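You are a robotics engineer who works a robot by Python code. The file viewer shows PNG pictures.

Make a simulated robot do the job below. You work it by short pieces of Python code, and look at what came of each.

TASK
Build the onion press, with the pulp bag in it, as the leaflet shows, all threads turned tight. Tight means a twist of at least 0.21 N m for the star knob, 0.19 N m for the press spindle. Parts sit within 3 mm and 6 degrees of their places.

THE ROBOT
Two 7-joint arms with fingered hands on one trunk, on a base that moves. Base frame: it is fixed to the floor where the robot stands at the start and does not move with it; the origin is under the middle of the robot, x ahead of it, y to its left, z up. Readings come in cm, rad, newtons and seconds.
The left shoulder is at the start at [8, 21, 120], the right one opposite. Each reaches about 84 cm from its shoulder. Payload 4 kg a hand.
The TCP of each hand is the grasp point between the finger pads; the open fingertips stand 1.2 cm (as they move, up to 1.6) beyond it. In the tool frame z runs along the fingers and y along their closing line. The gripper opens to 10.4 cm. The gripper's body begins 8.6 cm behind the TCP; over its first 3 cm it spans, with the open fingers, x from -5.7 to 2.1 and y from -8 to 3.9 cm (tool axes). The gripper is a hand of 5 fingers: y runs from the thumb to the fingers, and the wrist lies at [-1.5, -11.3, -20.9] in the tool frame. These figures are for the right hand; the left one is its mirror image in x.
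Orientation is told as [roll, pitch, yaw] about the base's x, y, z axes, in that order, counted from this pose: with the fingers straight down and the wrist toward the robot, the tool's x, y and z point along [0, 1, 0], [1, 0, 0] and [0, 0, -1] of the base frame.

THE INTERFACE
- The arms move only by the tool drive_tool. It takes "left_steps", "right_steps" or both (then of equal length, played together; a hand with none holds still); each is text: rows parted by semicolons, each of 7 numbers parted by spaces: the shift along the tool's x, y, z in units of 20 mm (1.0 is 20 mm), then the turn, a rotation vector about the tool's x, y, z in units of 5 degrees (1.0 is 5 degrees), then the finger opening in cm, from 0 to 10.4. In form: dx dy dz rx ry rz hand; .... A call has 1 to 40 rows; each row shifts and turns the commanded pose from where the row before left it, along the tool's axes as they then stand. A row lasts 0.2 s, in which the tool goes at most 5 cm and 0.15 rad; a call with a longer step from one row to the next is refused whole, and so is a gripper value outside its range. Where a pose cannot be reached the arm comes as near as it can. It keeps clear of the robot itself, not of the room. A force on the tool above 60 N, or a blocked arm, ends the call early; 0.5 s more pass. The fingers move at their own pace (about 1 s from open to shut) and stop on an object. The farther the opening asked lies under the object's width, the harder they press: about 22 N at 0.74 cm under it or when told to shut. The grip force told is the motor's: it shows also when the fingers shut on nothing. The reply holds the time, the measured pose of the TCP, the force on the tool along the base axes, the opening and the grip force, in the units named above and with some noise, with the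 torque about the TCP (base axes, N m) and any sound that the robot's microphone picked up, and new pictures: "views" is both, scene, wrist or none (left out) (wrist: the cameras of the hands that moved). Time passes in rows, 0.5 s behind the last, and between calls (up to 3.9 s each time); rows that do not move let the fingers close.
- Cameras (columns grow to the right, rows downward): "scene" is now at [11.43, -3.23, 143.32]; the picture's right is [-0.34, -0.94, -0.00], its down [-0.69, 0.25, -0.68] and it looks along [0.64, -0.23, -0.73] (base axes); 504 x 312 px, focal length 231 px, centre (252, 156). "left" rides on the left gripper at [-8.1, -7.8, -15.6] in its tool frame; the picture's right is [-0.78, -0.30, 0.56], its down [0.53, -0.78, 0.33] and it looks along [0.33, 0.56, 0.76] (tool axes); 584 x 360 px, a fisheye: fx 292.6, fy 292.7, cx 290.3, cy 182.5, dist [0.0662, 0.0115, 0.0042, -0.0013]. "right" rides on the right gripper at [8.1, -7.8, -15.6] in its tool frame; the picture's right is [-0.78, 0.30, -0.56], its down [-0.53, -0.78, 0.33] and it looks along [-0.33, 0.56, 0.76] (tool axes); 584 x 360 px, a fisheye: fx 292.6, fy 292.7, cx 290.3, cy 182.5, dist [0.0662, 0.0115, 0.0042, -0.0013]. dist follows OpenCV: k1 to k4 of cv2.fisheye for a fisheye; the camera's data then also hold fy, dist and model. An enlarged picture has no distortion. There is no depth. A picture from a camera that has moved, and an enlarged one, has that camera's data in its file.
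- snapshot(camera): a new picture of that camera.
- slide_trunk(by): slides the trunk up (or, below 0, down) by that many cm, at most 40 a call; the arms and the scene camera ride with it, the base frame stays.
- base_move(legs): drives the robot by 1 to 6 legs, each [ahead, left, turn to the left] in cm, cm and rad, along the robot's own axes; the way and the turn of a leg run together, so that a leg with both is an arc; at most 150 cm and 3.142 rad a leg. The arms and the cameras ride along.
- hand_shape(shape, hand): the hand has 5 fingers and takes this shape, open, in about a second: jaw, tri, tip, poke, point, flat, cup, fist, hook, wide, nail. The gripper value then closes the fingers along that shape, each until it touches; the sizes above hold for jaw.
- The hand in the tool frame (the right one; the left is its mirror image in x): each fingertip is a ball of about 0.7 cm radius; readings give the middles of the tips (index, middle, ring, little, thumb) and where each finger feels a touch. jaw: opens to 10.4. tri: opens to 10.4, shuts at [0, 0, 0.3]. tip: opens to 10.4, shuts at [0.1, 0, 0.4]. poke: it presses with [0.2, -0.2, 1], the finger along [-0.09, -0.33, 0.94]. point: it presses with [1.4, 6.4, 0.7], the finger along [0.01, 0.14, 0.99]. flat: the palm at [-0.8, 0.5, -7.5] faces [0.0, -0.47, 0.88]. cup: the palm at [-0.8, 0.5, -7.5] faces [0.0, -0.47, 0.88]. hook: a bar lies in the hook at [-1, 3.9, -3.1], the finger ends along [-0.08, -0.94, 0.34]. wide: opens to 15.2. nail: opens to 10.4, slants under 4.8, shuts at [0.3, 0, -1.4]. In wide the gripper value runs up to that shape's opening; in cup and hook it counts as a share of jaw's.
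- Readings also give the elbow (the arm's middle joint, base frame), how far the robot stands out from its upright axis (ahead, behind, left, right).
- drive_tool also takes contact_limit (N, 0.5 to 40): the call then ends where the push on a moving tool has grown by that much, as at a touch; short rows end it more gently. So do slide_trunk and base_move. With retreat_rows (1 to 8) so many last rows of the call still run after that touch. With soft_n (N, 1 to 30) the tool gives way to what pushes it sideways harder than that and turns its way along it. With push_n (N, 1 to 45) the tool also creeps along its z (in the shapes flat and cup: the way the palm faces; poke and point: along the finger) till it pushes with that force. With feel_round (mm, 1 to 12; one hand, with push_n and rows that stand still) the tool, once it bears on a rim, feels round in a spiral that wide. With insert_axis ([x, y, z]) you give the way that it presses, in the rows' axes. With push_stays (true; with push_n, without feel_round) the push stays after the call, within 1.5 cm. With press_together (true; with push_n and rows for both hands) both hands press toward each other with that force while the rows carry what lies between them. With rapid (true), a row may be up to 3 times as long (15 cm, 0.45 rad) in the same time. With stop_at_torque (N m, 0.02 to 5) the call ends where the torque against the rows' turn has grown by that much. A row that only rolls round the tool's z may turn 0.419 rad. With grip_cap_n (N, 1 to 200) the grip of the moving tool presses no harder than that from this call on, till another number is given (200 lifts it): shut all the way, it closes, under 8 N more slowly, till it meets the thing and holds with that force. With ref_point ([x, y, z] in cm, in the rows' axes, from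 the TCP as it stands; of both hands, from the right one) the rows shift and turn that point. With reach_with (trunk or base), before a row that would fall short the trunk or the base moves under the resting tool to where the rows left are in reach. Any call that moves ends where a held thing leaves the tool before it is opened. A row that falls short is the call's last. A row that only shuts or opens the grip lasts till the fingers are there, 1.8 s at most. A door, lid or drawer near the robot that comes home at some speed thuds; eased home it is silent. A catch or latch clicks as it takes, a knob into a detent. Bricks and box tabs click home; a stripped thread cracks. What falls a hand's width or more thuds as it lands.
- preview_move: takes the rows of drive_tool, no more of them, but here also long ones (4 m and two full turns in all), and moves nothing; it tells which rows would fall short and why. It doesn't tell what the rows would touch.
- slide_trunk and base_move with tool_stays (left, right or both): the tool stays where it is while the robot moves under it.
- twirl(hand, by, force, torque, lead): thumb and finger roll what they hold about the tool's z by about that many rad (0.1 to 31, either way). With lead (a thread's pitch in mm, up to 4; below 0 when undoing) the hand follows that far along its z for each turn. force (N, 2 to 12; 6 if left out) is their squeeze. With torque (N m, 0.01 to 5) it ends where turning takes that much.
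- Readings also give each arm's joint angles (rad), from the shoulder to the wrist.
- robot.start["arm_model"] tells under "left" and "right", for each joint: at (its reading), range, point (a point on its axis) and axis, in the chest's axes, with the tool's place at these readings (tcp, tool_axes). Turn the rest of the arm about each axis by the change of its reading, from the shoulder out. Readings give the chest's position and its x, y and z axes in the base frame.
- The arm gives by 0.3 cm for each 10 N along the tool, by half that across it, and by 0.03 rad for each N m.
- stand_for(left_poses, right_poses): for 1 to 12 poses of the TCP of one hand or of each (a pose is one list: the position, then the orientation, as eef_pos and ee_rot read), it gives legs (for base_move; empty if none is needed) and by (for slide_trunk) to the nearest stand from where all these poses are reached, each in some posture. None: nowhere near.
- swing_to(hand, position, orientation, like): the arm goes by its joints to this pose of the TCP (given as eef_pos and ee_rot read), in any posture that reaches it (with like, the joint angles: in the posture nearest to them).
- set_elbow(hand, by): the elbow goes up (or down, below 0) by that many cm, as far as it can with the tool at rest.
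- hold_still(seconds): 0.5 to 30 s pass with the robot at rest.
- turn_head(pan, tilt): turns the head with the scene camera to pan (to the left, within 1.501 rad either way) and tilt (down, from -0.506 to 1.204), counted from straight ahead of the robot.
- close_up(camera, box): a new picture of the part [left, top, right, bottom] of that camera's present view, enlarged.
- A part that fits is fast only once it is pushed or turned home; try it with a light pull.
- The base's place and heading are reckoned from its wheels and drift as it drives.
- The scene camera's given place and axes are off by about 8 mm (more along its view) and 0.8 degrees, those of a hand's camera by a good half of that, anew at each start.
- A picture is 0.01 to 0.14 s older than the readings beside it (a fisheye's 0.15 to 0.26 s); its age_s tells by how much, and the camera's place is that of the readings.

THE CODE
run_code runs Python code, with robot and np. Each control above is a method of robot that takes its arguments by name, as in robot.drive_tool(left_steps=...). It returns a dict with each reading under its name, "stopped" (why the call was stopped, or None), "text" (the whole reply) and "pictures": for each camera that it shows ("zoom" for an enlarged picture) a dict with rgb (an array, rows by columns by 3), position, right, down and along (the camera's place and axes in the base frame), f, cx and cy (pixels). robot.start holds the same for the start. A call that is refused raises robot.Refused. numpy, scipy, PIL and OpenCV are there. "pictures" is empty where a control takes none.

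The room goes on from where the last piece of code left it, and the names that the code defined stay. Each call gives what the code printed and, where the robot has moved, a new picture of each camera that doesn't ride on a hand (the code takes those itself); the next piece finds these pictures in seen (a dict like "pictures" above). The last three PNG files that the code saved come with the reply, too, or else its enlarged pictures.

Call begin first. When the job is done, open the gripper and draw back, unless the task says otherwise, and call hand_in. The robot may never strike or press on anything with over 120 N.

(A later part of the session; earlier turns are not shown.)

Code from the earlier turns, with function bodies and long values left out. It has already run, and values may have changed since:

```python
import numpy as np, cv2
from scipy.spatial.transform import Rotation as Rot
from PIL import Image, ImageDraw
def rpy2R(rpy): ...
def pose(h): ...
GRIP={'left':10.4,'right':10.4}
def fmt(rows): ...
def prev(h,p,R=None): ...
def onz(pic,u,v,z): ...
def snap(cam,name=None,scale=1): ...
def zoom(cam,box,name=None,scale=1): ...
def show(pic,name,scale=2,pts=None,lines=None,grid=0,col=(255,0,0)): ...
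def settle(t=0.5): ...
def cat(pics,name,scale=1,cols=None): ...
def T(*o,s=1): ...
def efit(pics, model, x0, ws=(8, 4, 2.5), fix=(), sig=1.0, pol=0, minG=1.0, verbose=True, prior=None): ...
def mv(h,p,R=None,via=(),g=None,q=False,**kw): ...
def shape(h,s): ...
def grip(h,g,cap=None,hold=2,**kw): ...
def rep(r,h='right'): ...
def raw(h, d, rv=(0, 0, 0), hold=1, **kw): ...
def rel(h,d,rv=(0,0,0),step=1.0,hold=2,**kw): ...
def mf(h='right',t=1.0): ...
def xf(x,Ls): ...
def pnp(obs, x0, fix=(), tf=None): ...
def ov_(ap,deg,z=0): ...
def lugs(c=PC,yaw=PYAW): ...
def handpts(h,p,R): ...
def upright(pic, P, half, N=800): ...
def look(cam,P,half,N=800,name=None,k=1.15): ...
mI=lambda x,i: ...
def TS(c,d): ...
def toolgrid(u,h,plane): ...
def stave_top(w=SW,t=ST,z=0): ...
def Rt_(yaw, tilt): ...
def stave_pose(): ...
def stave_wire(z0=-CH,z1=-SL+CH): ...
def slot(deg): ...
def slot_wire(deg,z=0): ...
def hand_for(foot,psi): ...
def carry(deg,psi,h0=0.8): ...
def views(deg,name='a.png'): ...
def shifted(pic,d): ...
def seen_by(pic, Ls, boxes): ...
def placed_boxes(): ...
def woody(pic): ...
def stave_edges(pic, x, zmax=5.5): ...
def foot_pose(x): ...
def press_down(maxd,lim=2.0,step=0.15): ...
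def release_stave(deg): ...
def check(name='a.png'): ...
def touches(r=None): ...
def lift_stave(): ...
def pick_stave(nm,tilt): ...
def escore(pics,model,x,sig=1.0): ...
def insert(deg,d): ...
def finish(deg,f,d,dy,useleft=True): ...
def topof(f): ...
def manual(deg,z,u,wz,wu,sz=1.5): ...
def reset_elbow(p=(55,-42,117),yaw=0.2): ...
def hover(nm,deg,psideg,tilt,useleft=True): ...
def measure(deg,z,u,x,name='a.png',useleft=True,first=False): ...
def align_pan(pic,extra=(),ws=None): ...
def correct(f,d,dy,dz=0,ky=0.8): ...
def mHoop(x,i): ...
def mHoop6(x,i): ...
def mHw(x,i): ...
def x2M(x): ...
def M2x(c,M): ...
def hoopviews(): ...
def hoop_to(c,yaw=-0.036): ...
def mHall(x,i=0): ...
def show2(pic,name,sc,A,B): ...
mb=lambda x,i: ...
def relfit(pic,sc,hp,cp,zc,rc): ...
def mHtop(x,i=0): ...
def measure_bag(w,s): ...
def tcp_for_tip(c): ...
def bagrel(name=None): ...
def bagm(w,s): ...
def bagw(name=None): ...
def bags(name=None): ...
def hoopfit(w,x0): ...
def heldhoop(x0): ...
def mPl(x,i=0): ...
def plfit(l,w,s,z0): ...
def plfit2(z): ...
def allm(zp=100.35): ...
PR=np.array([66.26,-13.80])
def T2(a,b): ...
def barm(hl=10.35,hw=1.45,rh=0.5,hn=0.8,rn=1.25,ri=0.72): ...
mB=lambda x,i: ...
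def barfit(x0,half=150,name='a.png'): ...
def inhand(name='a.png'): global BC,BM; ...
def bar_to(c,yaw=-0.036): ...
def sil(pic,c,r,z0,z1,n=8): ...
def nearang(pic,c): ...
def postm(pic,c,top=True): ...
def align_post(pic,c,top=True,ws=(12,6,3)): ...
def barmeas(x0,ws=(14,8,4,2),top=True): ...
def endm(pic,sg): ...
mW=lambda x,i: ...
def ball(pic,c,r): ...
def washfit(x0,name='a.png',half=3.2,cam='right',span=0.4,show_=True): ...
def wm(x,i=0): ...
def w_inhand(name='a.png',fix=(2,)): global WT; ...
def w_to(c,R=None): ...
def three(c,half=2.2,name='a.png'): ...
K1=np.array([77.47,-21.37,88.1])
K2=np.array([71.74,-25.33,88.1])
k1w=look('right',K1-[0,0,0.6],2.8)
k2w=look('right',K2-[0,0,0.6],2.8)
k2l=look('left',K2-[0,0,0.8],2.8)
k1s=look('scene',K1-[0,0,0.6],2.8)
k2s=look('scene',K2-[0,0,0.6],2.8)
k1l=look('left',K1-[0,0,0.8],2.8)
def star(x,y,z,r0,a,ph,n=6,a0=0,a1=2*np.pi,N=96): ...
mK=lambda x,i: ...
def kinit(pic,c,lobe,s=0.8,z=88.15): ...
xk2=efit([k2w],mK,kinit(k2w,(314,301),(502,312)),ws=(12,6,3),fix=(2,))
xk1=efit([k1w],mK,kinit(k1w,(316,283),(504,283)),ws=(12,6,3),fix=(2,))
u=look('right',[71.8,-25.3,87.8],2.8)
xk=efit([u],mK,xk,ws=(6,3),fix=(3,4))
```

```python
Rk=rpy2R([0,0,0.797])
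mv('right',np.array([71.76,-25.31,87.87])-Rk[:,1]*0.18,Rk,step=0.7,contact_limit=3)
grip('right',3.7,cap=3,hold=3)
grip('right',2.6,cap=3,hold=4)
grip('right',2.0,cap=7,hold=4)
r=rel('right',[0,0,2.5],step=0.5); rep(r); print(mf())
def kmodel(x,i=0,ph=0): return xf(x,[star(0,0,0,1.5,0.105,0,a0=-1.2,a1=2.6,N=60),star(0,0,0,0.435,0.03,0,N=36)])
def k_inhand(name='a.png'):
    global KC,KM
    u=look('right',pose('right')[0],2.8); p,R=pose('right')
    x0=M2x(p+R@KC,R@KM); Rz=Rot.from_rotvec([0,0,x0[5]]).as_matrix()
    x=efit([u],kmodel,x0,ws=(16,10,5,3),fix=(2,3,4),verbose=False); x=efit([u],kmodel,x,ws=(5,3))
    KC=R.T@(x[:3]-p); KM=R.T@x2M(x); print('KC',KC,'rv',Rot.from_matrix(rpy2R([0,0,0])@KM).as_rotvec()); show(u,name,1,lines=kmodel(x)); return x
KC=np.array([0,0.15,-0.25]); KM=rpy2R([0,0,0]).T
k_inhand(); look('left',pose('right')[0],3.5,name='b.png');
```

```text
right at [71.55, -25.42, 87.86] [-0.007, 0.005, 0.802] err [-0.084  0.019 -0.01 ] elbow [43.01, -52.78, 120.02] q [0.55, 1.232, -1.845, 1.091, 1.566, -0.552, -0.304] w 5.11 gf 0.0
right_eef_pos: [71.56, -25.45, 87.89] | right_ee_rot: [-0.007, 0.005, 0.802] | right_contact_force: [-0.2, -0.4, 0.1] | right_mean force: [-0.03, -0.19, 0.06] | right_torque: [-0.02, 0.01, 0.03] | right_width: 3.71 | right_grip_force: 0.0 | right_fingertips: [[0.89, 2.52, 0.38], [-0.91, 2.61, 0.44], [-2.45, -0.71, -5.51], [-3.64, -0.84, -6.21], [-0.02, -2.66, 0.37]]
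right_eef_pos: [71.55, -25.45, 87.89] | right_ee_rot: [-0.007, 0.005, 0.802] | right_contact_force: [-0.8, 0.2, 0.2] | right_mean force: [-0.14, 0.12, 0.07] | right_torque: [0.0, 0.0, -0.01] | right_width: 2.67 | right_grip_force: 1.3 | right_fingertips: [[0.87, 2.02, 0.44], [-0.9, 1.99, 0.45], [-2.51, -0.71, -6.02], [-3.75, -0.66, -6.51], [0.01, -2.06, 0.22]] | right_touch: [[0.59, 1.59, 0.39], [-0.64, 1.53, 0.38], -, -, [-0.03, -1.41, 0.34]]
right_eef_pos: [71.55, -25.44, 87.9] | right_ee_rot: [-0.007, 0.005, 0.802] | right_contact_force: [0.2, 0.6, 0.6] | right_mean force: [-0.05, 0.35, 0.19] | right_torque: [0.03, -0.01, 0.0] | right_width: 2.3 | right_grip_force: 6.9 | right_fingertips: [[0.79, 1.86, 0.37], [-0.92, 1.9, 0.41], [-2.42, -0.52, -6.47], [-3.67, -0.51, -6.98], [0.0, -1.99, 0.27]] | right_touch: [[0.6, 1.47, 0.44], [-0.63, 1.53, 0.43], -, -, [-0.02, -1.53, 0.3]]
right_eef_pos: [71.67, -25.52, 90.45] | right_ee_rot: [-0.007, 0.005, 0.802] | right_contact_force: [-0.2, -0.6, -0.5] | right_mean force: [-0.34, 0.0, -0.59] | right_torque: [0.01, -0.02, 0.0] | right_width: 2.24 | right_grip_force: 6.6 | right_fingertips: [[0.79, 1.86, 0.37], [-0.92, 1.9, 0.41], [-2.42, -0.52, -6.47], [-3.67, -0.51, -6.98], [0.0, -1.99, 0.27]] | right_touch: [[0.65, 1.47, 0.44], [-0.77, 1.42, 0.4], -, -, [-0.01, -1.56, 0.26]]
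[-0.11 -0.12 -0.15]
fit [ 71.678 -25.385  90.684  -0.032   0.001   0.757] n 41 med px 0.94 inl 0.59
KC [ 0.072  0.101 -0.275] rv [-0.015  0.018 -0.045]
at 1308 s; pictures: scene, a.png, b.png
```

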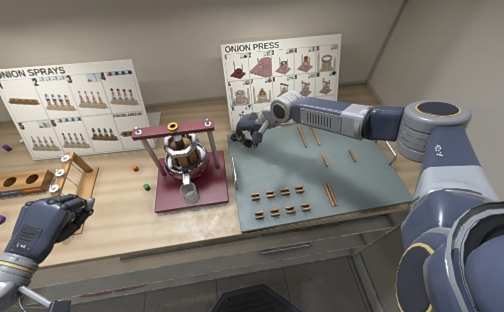

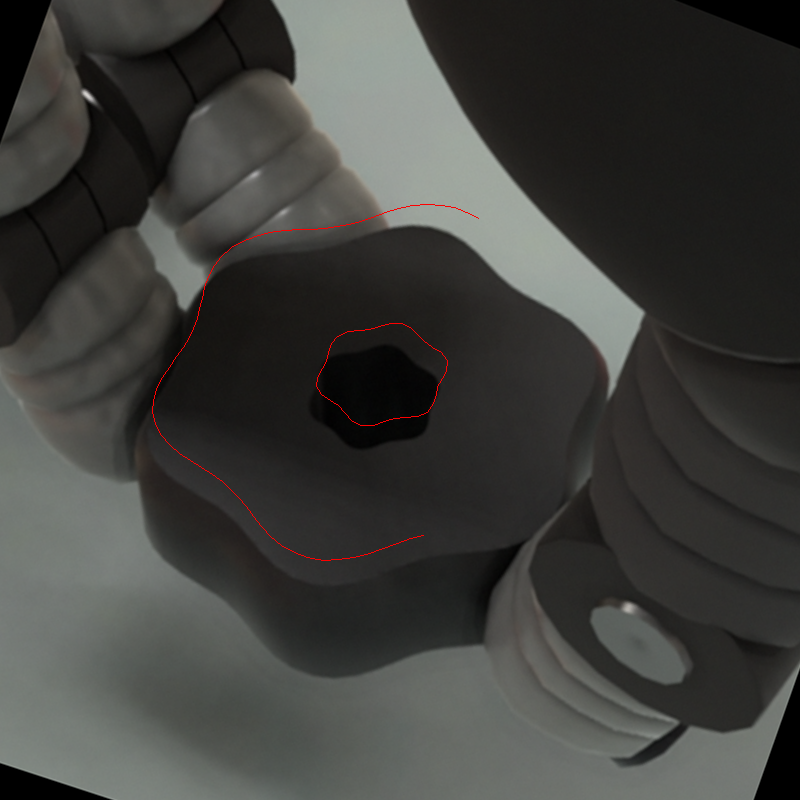

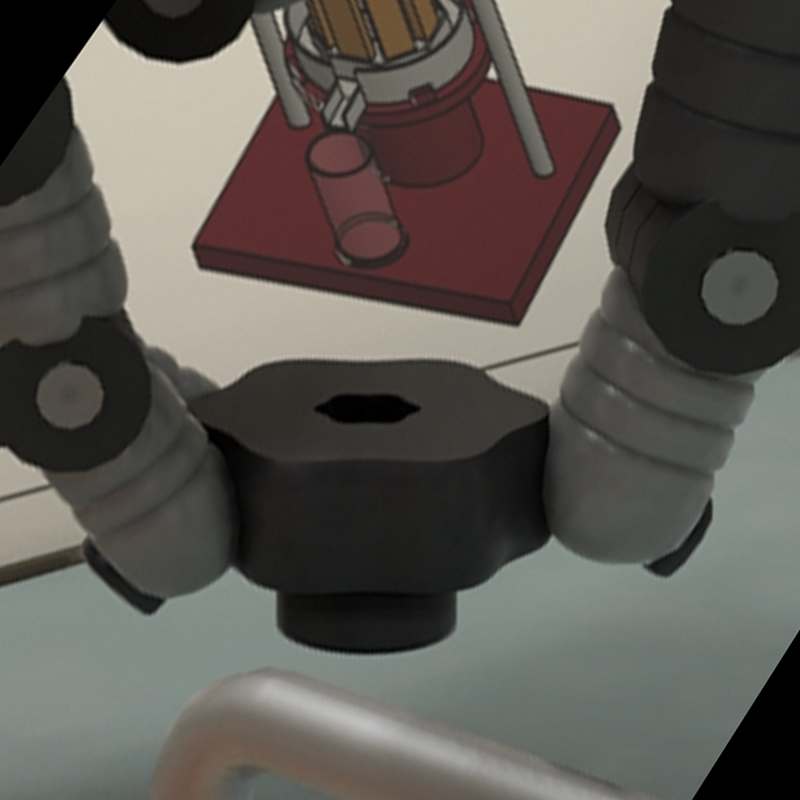

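```python
import inspect
r=robot.hold_still(seconds=0.5); print(r['text'])
```

```text
time_s: 1308.5
left_eef_pos: [50.77, 14.82, 105.02]
left_ee_rot: [0.298, -0.798, -0.6]
left_contact_force: [-0.3, -0.6, 0.2]
left_mean force: [0.22, -0.14, -0.02]
left_torque: [0.03, 0.01, -0.03]
left_width: 0.02
left_grip_force: 0.1
left_shape: fist
left_fingertips: [[-0.49, -0.64, -5.67], [0.89, -0.65, -5.7], [2.54, -1.09, -6.23], [3.68, -0.99, -6.66], [-1.99, 1.72, -2.0]]
left_joint angles: [1.471, -0.223, -0.337, 2.072, 1.386, -1.557, -1.487]
left_elbow: [18.06, -2.12, 100.81]
right_eef_pos: [71.66, -25.51, 90.41]
right_ee_rot: [-0.007, 0.005, 0.802]
right_contact_force: [0.2, 0.9, 0.1]
right_mean force: [0.14, -0.25, -0.33]
right_torque: [0.0, 0.0, 0.04]
right_width: 2.24
right_grip_force: 6.7
right_shape: tri
right_fingertips: [[0.79, 1.86, 0.37], [-0.92, 1.9, 0.41], [-2.42, -0.52, -6.47], [-3.67, -0.51, -6.98], [0.0, -1.99, 0.27]]
right_touch: [[0.58, 1.42, 0.44], [-0.7, 1.45, 0.39], -, -, [-0.06, -1.53, 0.24]]
right_joint angles: [0.571, 1.279, -1.827, 1.147, 1.553, -0.592, -0.258]
right_elbow: [43.25, -53.32, 121.59]
trunk travel left (down, up): [-67.2, 16.8]
robot x, y, heading: [11.6, -14.78, -0.005]
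stands out: [65.9, 27.0, 44.0, 44.8]
chest position: [11.99, -14.83, 129.44]
chest axes: [[1.0, 0.0004, -0.0022], [-0.0004, 1.0, 0.0002], [0.0022, -0.0002, 1.0]]
head pan, tilt: [-0.201, 0.951]
at 1309 s; pictures: scene
```

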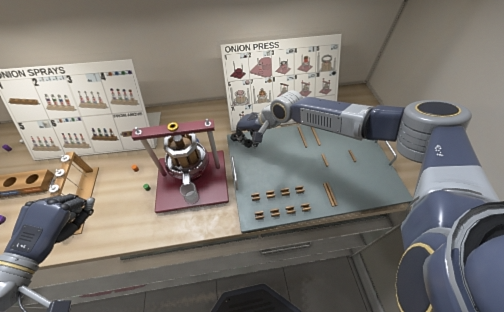

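```python
z=zoom('scene',[225,30,345,105],'a.png',2)
u=look('right',pose('right')[0],3.0,name='b.png')
print(z['rgb'].shape)
```

```text
(312, 504, 3)
at 1309 s; pictures: a.png, b.png
```

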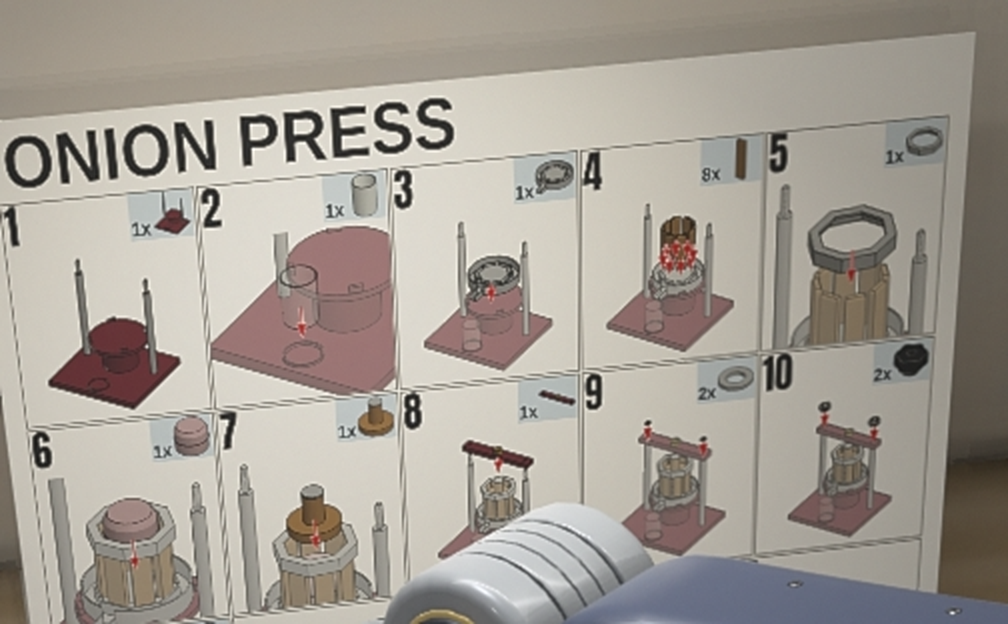

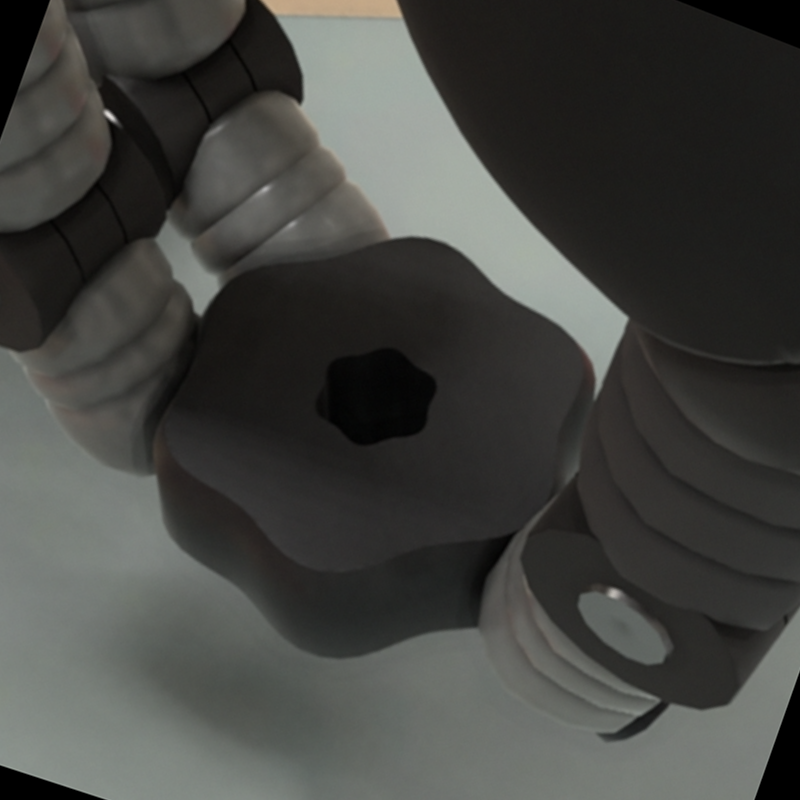

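```python
p,R=pose('right')
mv('right',[69,-27,114],0.8,via=[([70.5,-27,100],0.8)],step=2.5)
mv('right',[PR[0]-0.05,PR[1]-0.1,113.0],0.9,step=1.5)
settle()
c=np.array([PR[0],PR[1],110.5]); l,w,s=three(c,3.0)
z=zoom('scene',[295,40,345,71],'b.png',2)
```

```text
right at [69.11, -26.99, 113.98] [0.002, 0.001, 0.794] err [ 0.11  0.01 -0.02] elbow [40.36, -57.21, 134.16] q [0.733, 1.721, -1.55, 1.438, 1.78, -0.967, -0.103] w 2.3 gf 7.0
right at [66.33, -13.94, 112.97] [-0.005, -0.003, 0.904] err [ 0.12 -0.04 -0.03] elbow [45.26, -50.28, 135.25] q [0.44, 1.751, -1.618, 1.452, 1.67, -0.901, 0.129] w 2.44 gf 6.5
at 1316 s; pictures: scene, a.png, b.png
```

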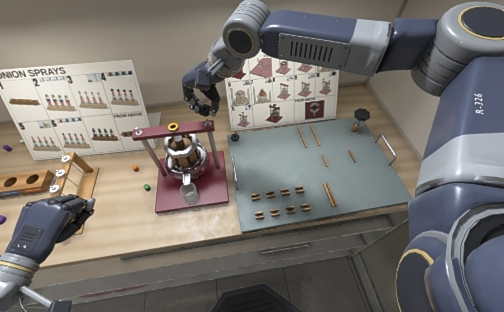

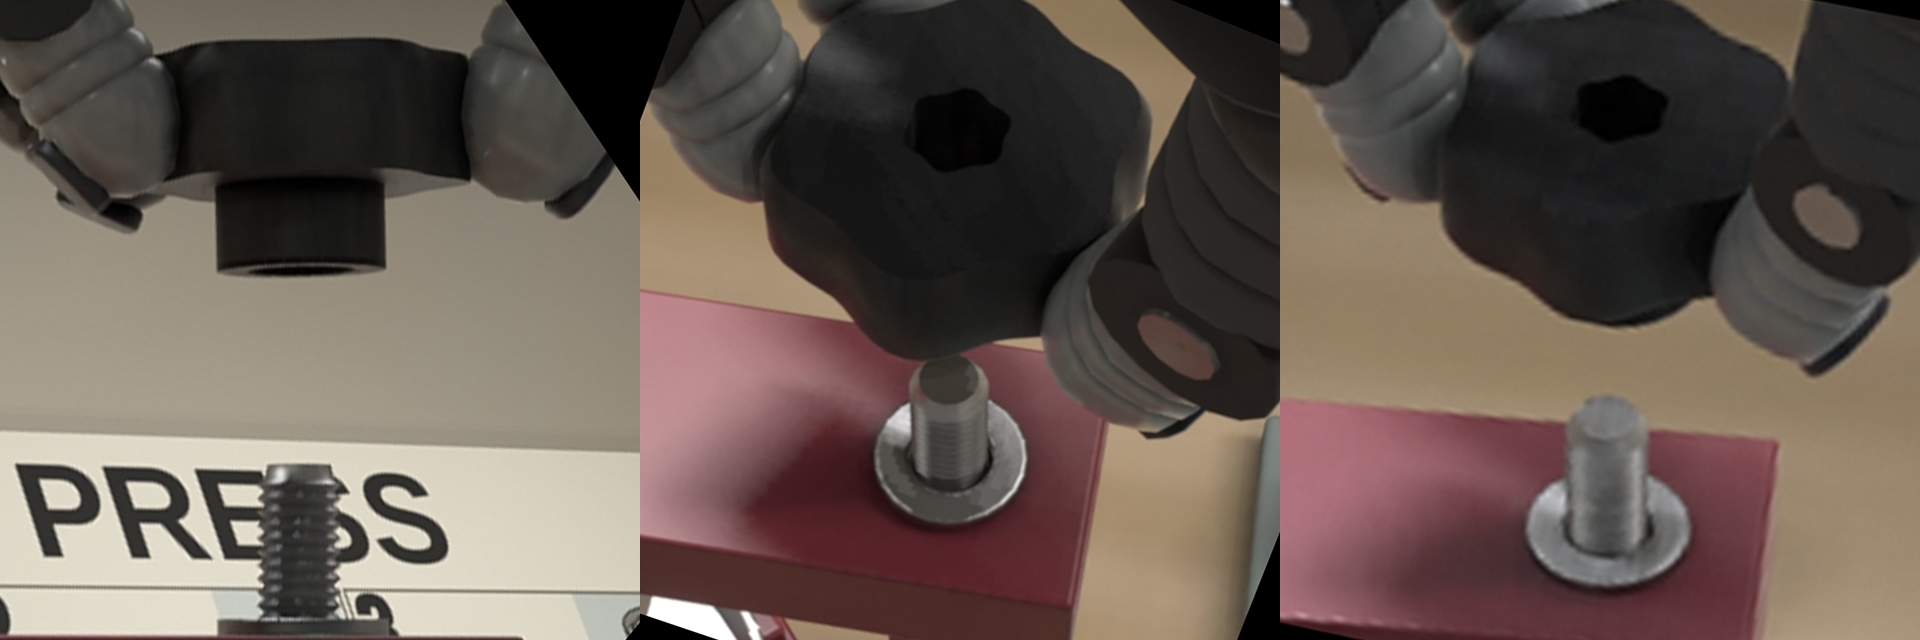

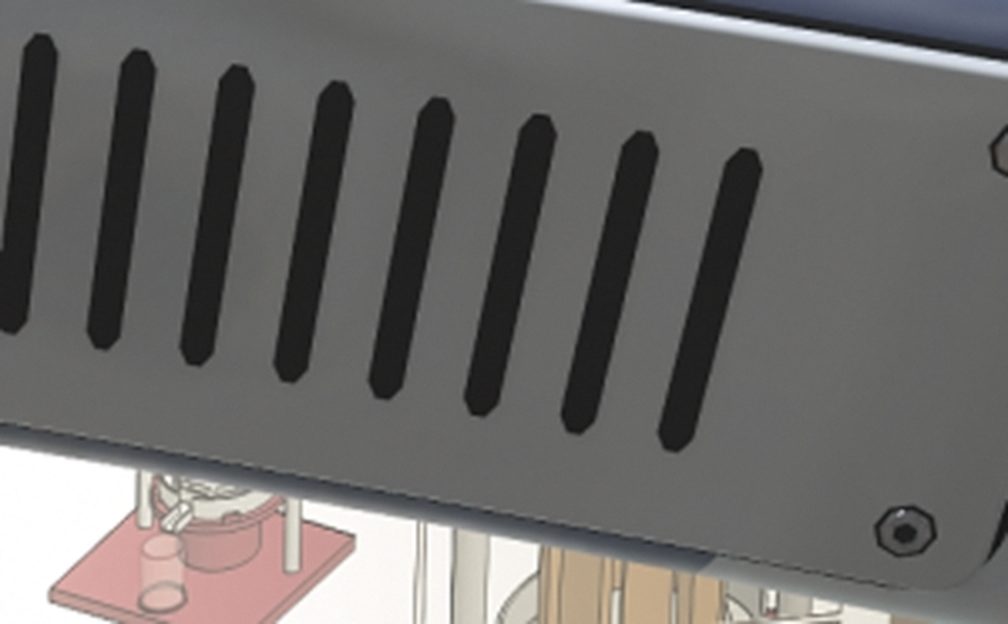

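```python
a=snap('right','a.png',2); b=snap('left','b.png',2)
```

```text
at 1316 s; pictures: a.png, b.png
```

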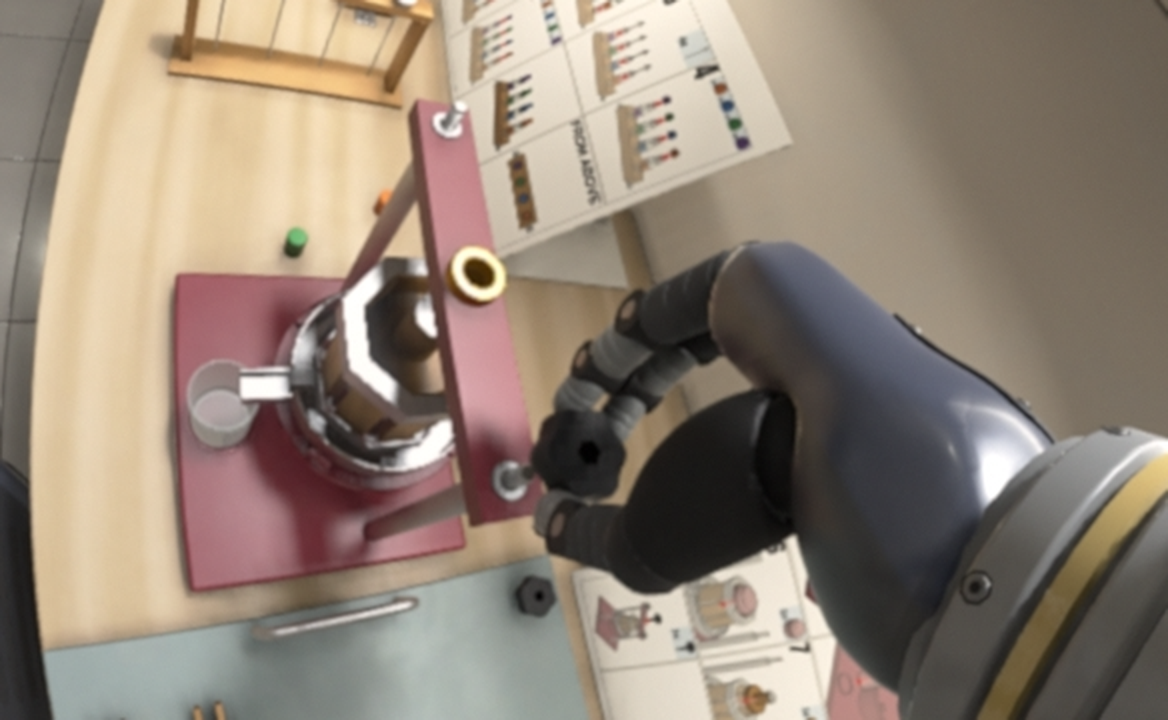

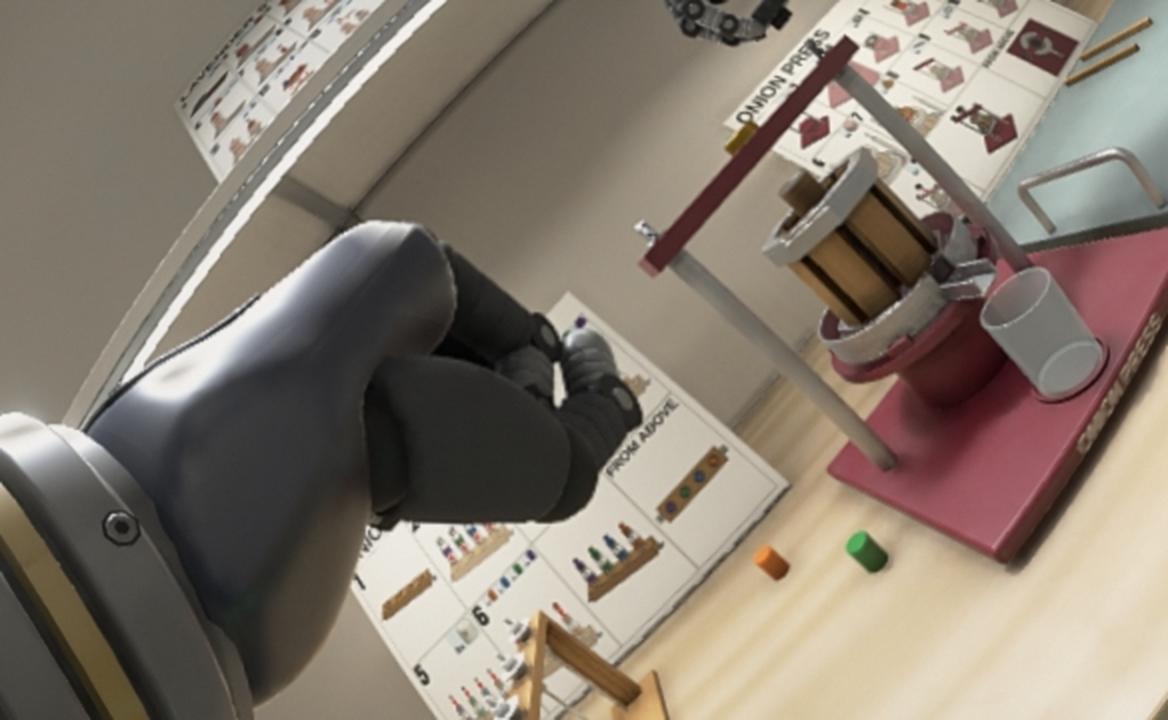

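```python
z1=zoom('right',[285,280,355,340]); z2=zoom('left',[465,35,520,90])
print(z1['rgb'].shape,z2['rgb'].shape)
Image.fromarray(z1['rgb']).rotate(90,expand=True).resize((z1['rgb'].shape[0]*2,z1['rgb'].shape[1]*2),Image.LANCZOS).save('a.png')
Image.fromarray(z2['rgb']).rotate(-50,Image.BICUBIC).resize((z2['rgb'].shape[1]*2,z2['rgb'].shape[0]*2),Image.LANCZOS).save('b.png')
```

```text
(584, 584, 3) (584, 584, 3)
at 1316 s; pictures: a.png, b.png
```

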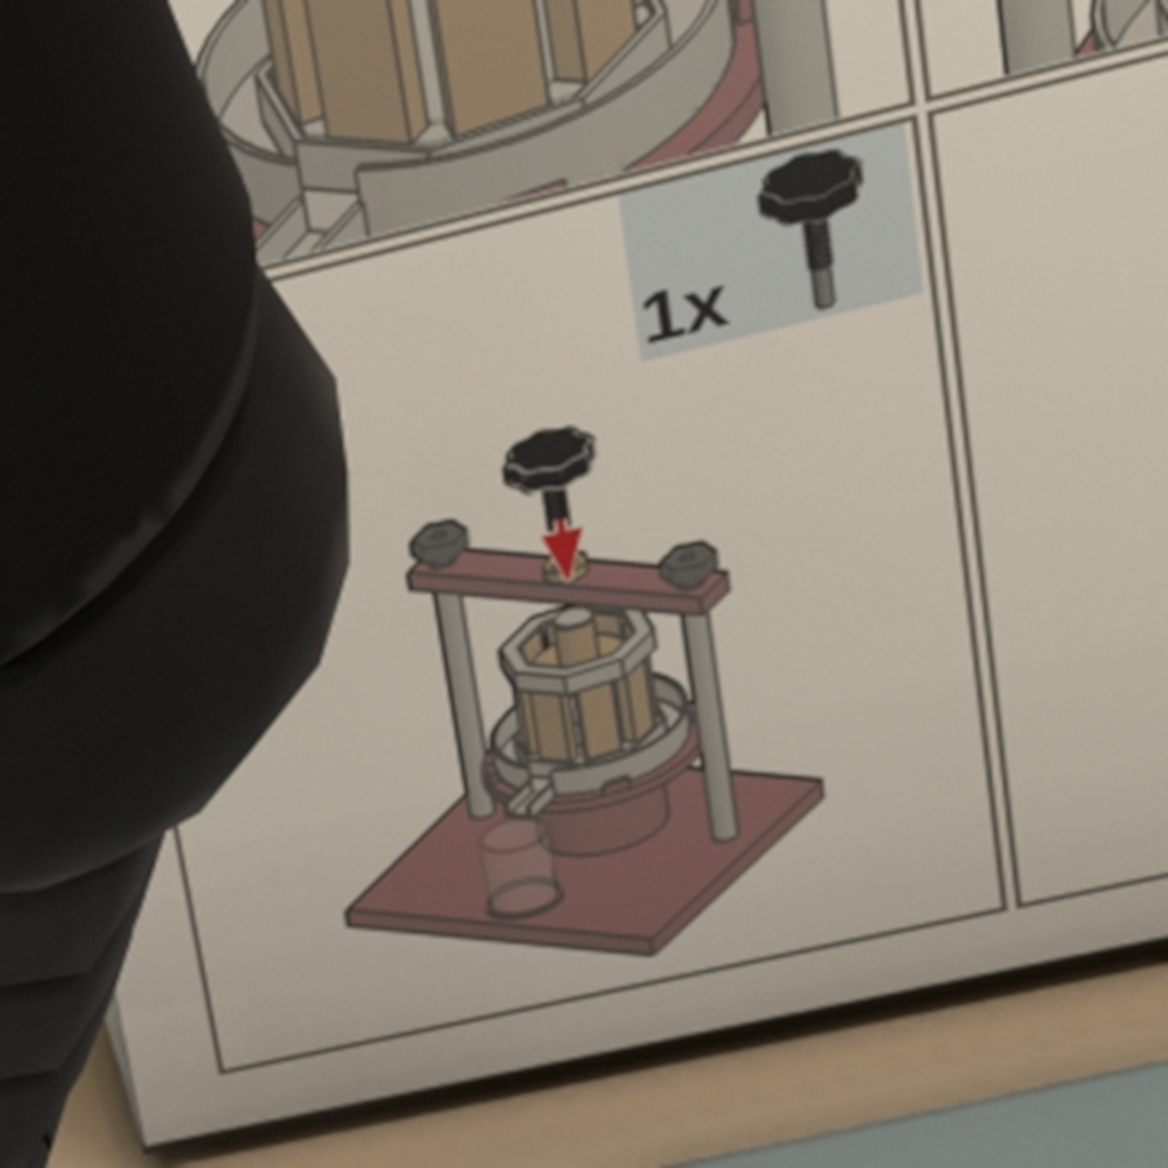

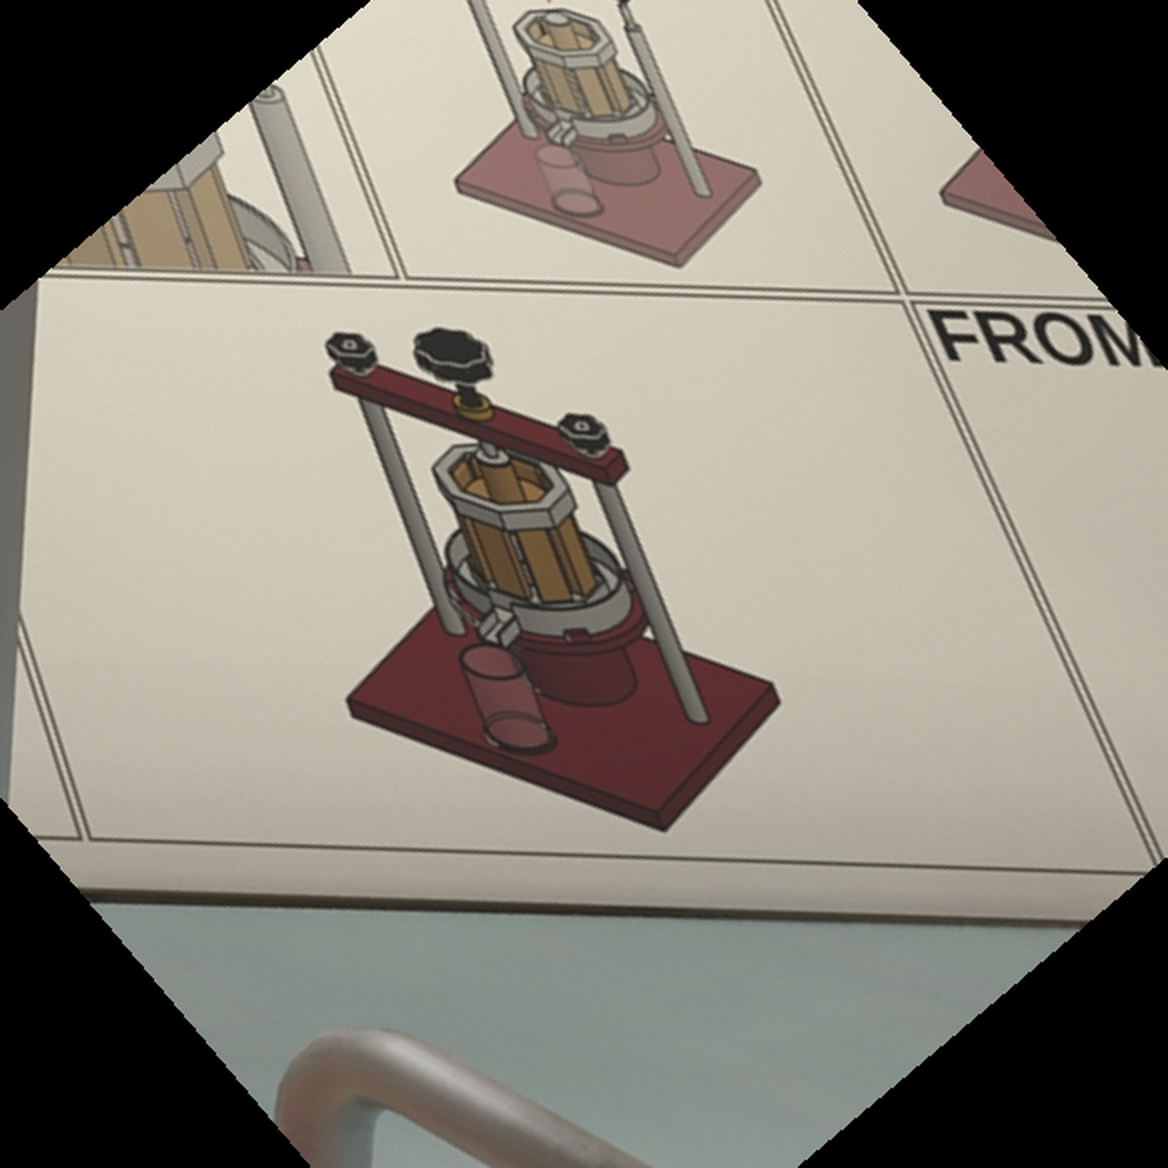

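```python
am=robot.start['arm_model']['right']
print({k:(v if k!='joints' else None) for k,v in am.items()} if isinstance(am,dict) else am)
if isinstance(am,dict) and 'joints' in am: print([j['range'] for j in am['joints']])
def pturn(a,step=0.14):
    n=int(np.ceil(abs(a)/step)); rows=[[0,0,0,0,0,np.degrees(a/n)/5,GRIP['right']]]*n
    r=robot.preview_move(right_steps=fmt(rows)); print(a,n,r['text'])
pturn(-1.5); pturn(2.8)
```

```text
{'at': [1.45526, 1.36083, -0.47857, 1.68005, 1.35944, -2.01271, -0.02758], 'range': [[-1.8675, 1.8675], [-1.15192, 2.16421], [-2.56563, 2.56563], [0.03491, 2.56563], [-2.86234, 2.86234], [-2.00713, 2.00713], [-3.00197, 3.00197]], 'point': [[7.78, -20.72, 7.07], [7.79, -20.74, 0.07], [8.81, -29.49, -1.79], [10.23, -49.64, -7.85], [14.33, -47.89, 0.88], [23.76, -48.34, 18.96], [27.99, -48.36, 13.38]], 'axis': [[0.0018, -0.0022, -1.0], [-0.9933, -0.1153, -0.0015], [0.1131, -0.972, -0.2061], [-0.8715, -0.1967, 0.4492], [0.462, -0.0221, 0.8866], [-0.022, -0.9997, -0.0134], [0.6039, -0.0026, -0.7971]], 'slides': [False, False, False, False, False, False, False], 'tcp': [35.16, -46.91, -1.93], 'tool_axes': [[0.0001, 1.0, -0.0032], [1.0, 0.0, 0.0026], [0.0026, -0.0032, -1.0]]}
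-1.5 11 every row is in reach
right fingertips at the last pose, as now bent (base frame): [[64.3, -13.4, 112.7], [65.5, -12.0, 112.7], [68.3, -12.4, 119.6], [69.1, -11.6, 120.1], [67.8, -15.3, 112.8]]
2.8 20 right hand would fall short: row 20 (row 20: joint 3, 6 at its end (1 is at the shoulder); short by 0.1 cm and 0.07 rad; another posture of the arm reaches the last pose; with reach_with the robot looks for a place from which the rows are in reach)
right fingertips at the last pose, as now bent (base frame): [[66.5, -16.1, 112.7], [64.8, -15.5, 112.7], [64.0, -12.8, 119.6], [62.9, -12.3, 120.1], [66.9, -12.1, 112.8]]
at 1316 s; pictures: scene
```

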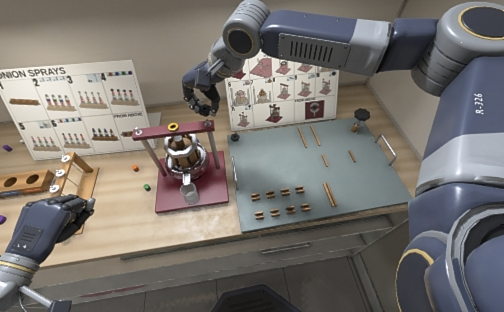

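```python
mv('right',[PR[0]-0.05,PR[1]-0.08,112.2],1.8,step=0.5)
settle(); print(pose('right')[0])
c=np.array([PR[0],PR[1],110.0]); l,w,s=three(c,2.2)
```

```text
right at [66.35, -13.95, 112.26] [0.002, -0.003, 1.802] err [ 0.14 -0.07  0.06] elbow [48.61, -44.81, 129.07] q [0.246, 1.559, -1.391, 0.942, 2.035, -1.415, -1.121] w 2.46 gf 7.3
[ 66.34 -13.94 112.26]
at 1320 s; pictures: scene, a.png
```

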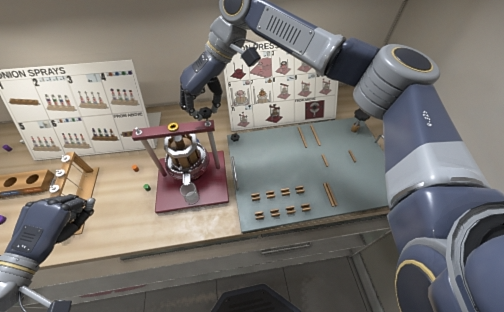

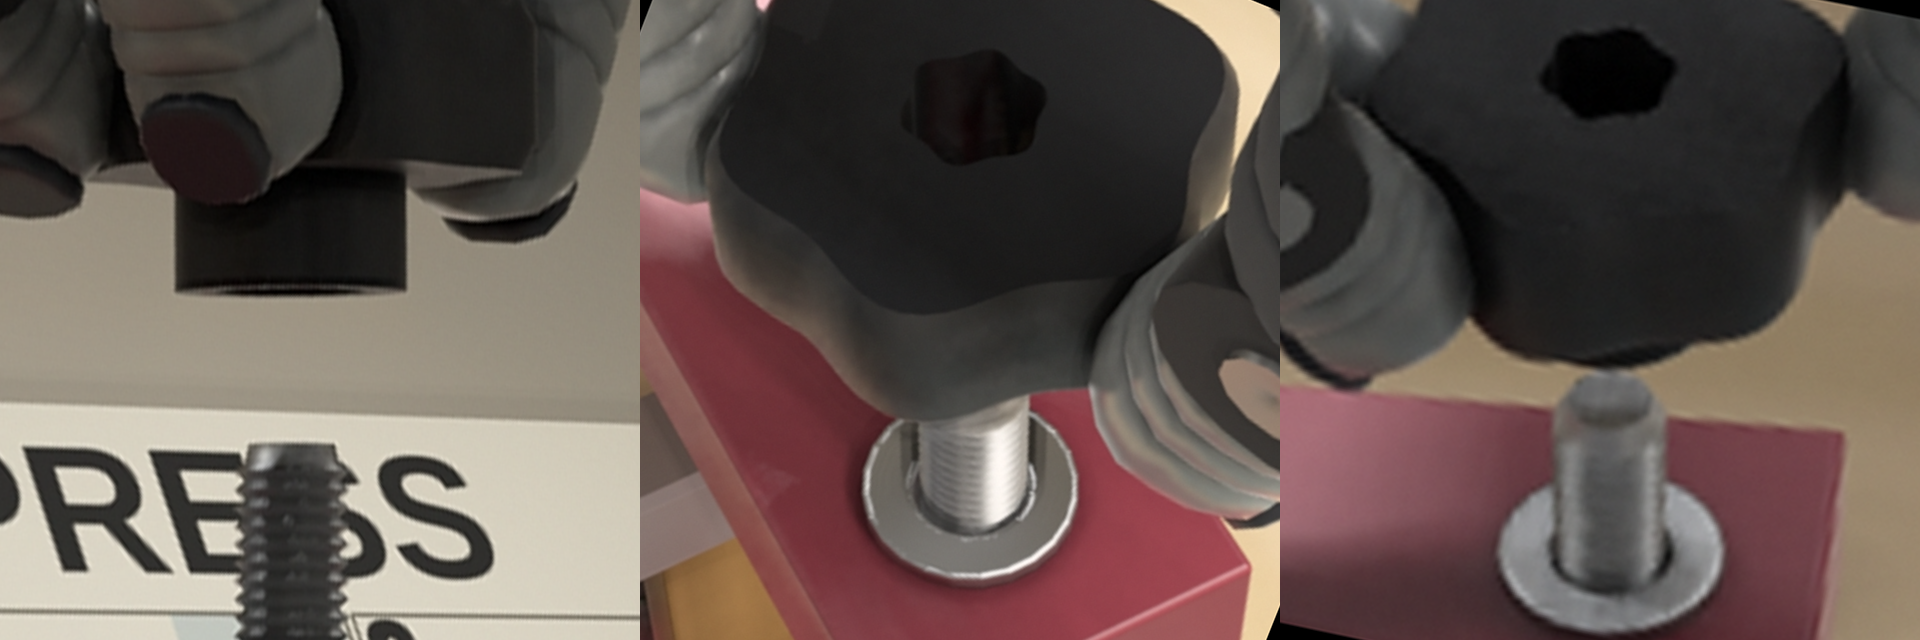

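```python
print(mf())
rel('right',[0,0,-0.7],step=0.35); settle(); print(pose('right')[0])
c=np.array([PR[0],PR[1],110.0]); l,w,s=three(c,2.2,'a.png')
r,d,F=press_down(0.9,2.5,0.1); print(pose('right')[0]); rep(r)
l,w,s=three(c,2.2,'b.png')
```

```text
[-0.05 -0.11 -0.02]
[ 66.32 -13.83 111.44]
went 0.76 free F [-0.33  0.3  -0.44]
[ 66.25 -13.93 110.68]
right_eef_pos: [66.24, -13.9, 110.69] | right_ee_rot: [0.002, -0.003, 1.802] | right_contact_force: [0.2, 0.8, -0.5] | right_torque: [-0.02, -0.01, -0.01] | right_width: 2.46 | right_grip_force: 7.0 | right_fingertips: [[0.79, 1.86, 0.37], [-0.94, 1.98, 0.42], [-2.48, -0.41, -6.48], [-3.67, -0.51, -6.98], [0.04, -1.95, 0.29]] | right_touch: [[0.62, 1.36, 0.43], [-0.72, 1.43, 0.34], -, -, [-0.04, -1.54, 0.37]]
at 1326 s; pictures: scene, a.png, b.png
```

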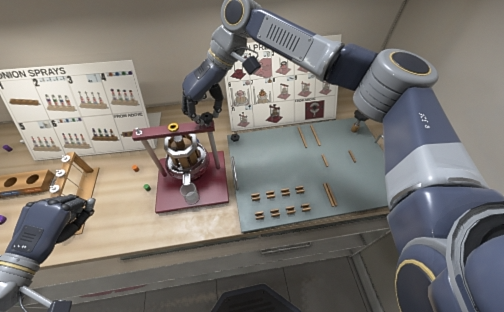

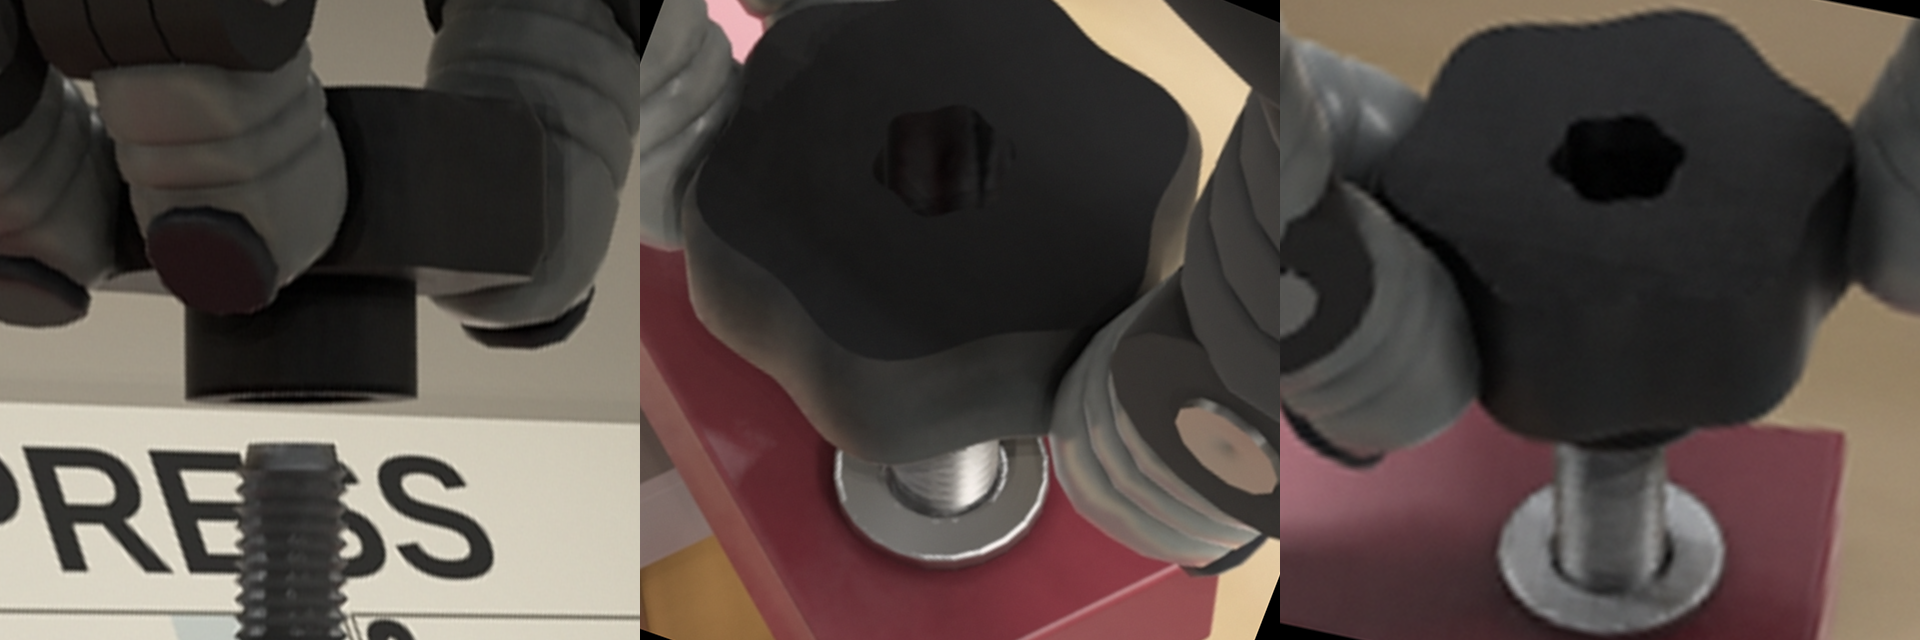

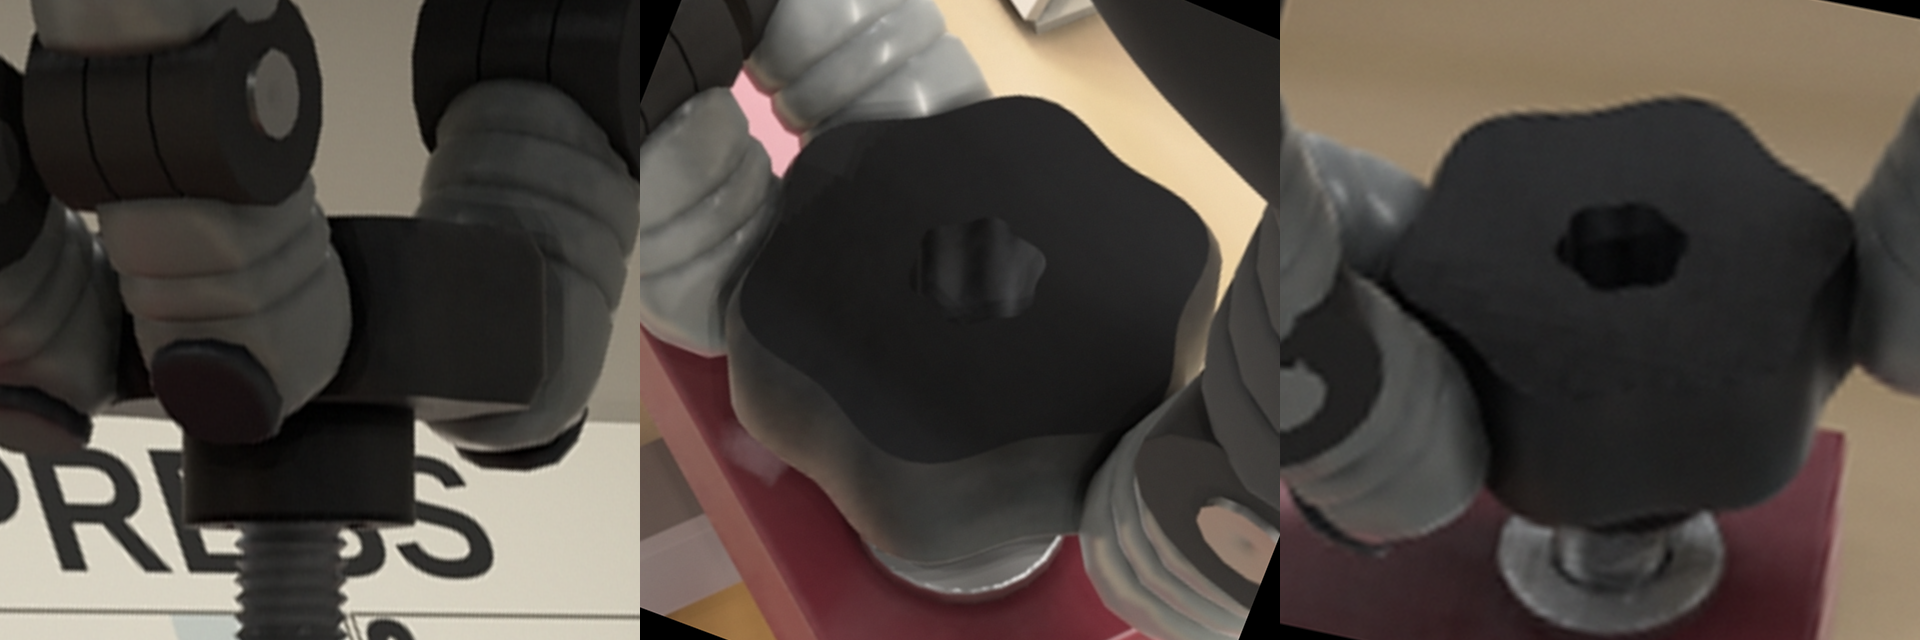

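```python
raw('right',[0.02,0.07,0])
r,d,F=press_down(0.7,2.5,0.08); print(pose('right')[0]); rep(r)
c=np.array([PR[0],PR[1],109.3]); l,w,s=three(c,2.2,'b.png')
```

```text
went 0.52 stopped F [-1.1  -0.96  0.27]
[ 66.32 -13.83 110.19]
right_eef_pos: [66.31, -13.84, 110.19] | right_ee_rot: [0.002, -0.001, 1.802] | right_contact_force: [-1.7, -0.2, -0.3] | right_torque: [-0.01, 0.04, -0.01] | right_width: 2.46 | right_grip_force: 7.3 | right_fingertips: [[0.79, 1.86, 0.37], [-0.94, 1.98, 0.42], [-2.48, -0.41, -6.48], [-3.67, -0.51, -6.98], [0.1, -2.1, 0.31]] | right_touch: [[0.63, 1.41, 0.42], [-0.66, 1.37, 0.39], -, -, [0.04, -1.52, 0.26]] | stopped in row 8 (right hand): the force on the tool changed by as much as was asked; the commanded pose now lies on the row's line, as far along as the tool got
at 1329 s; pictures: scene, b.png
```

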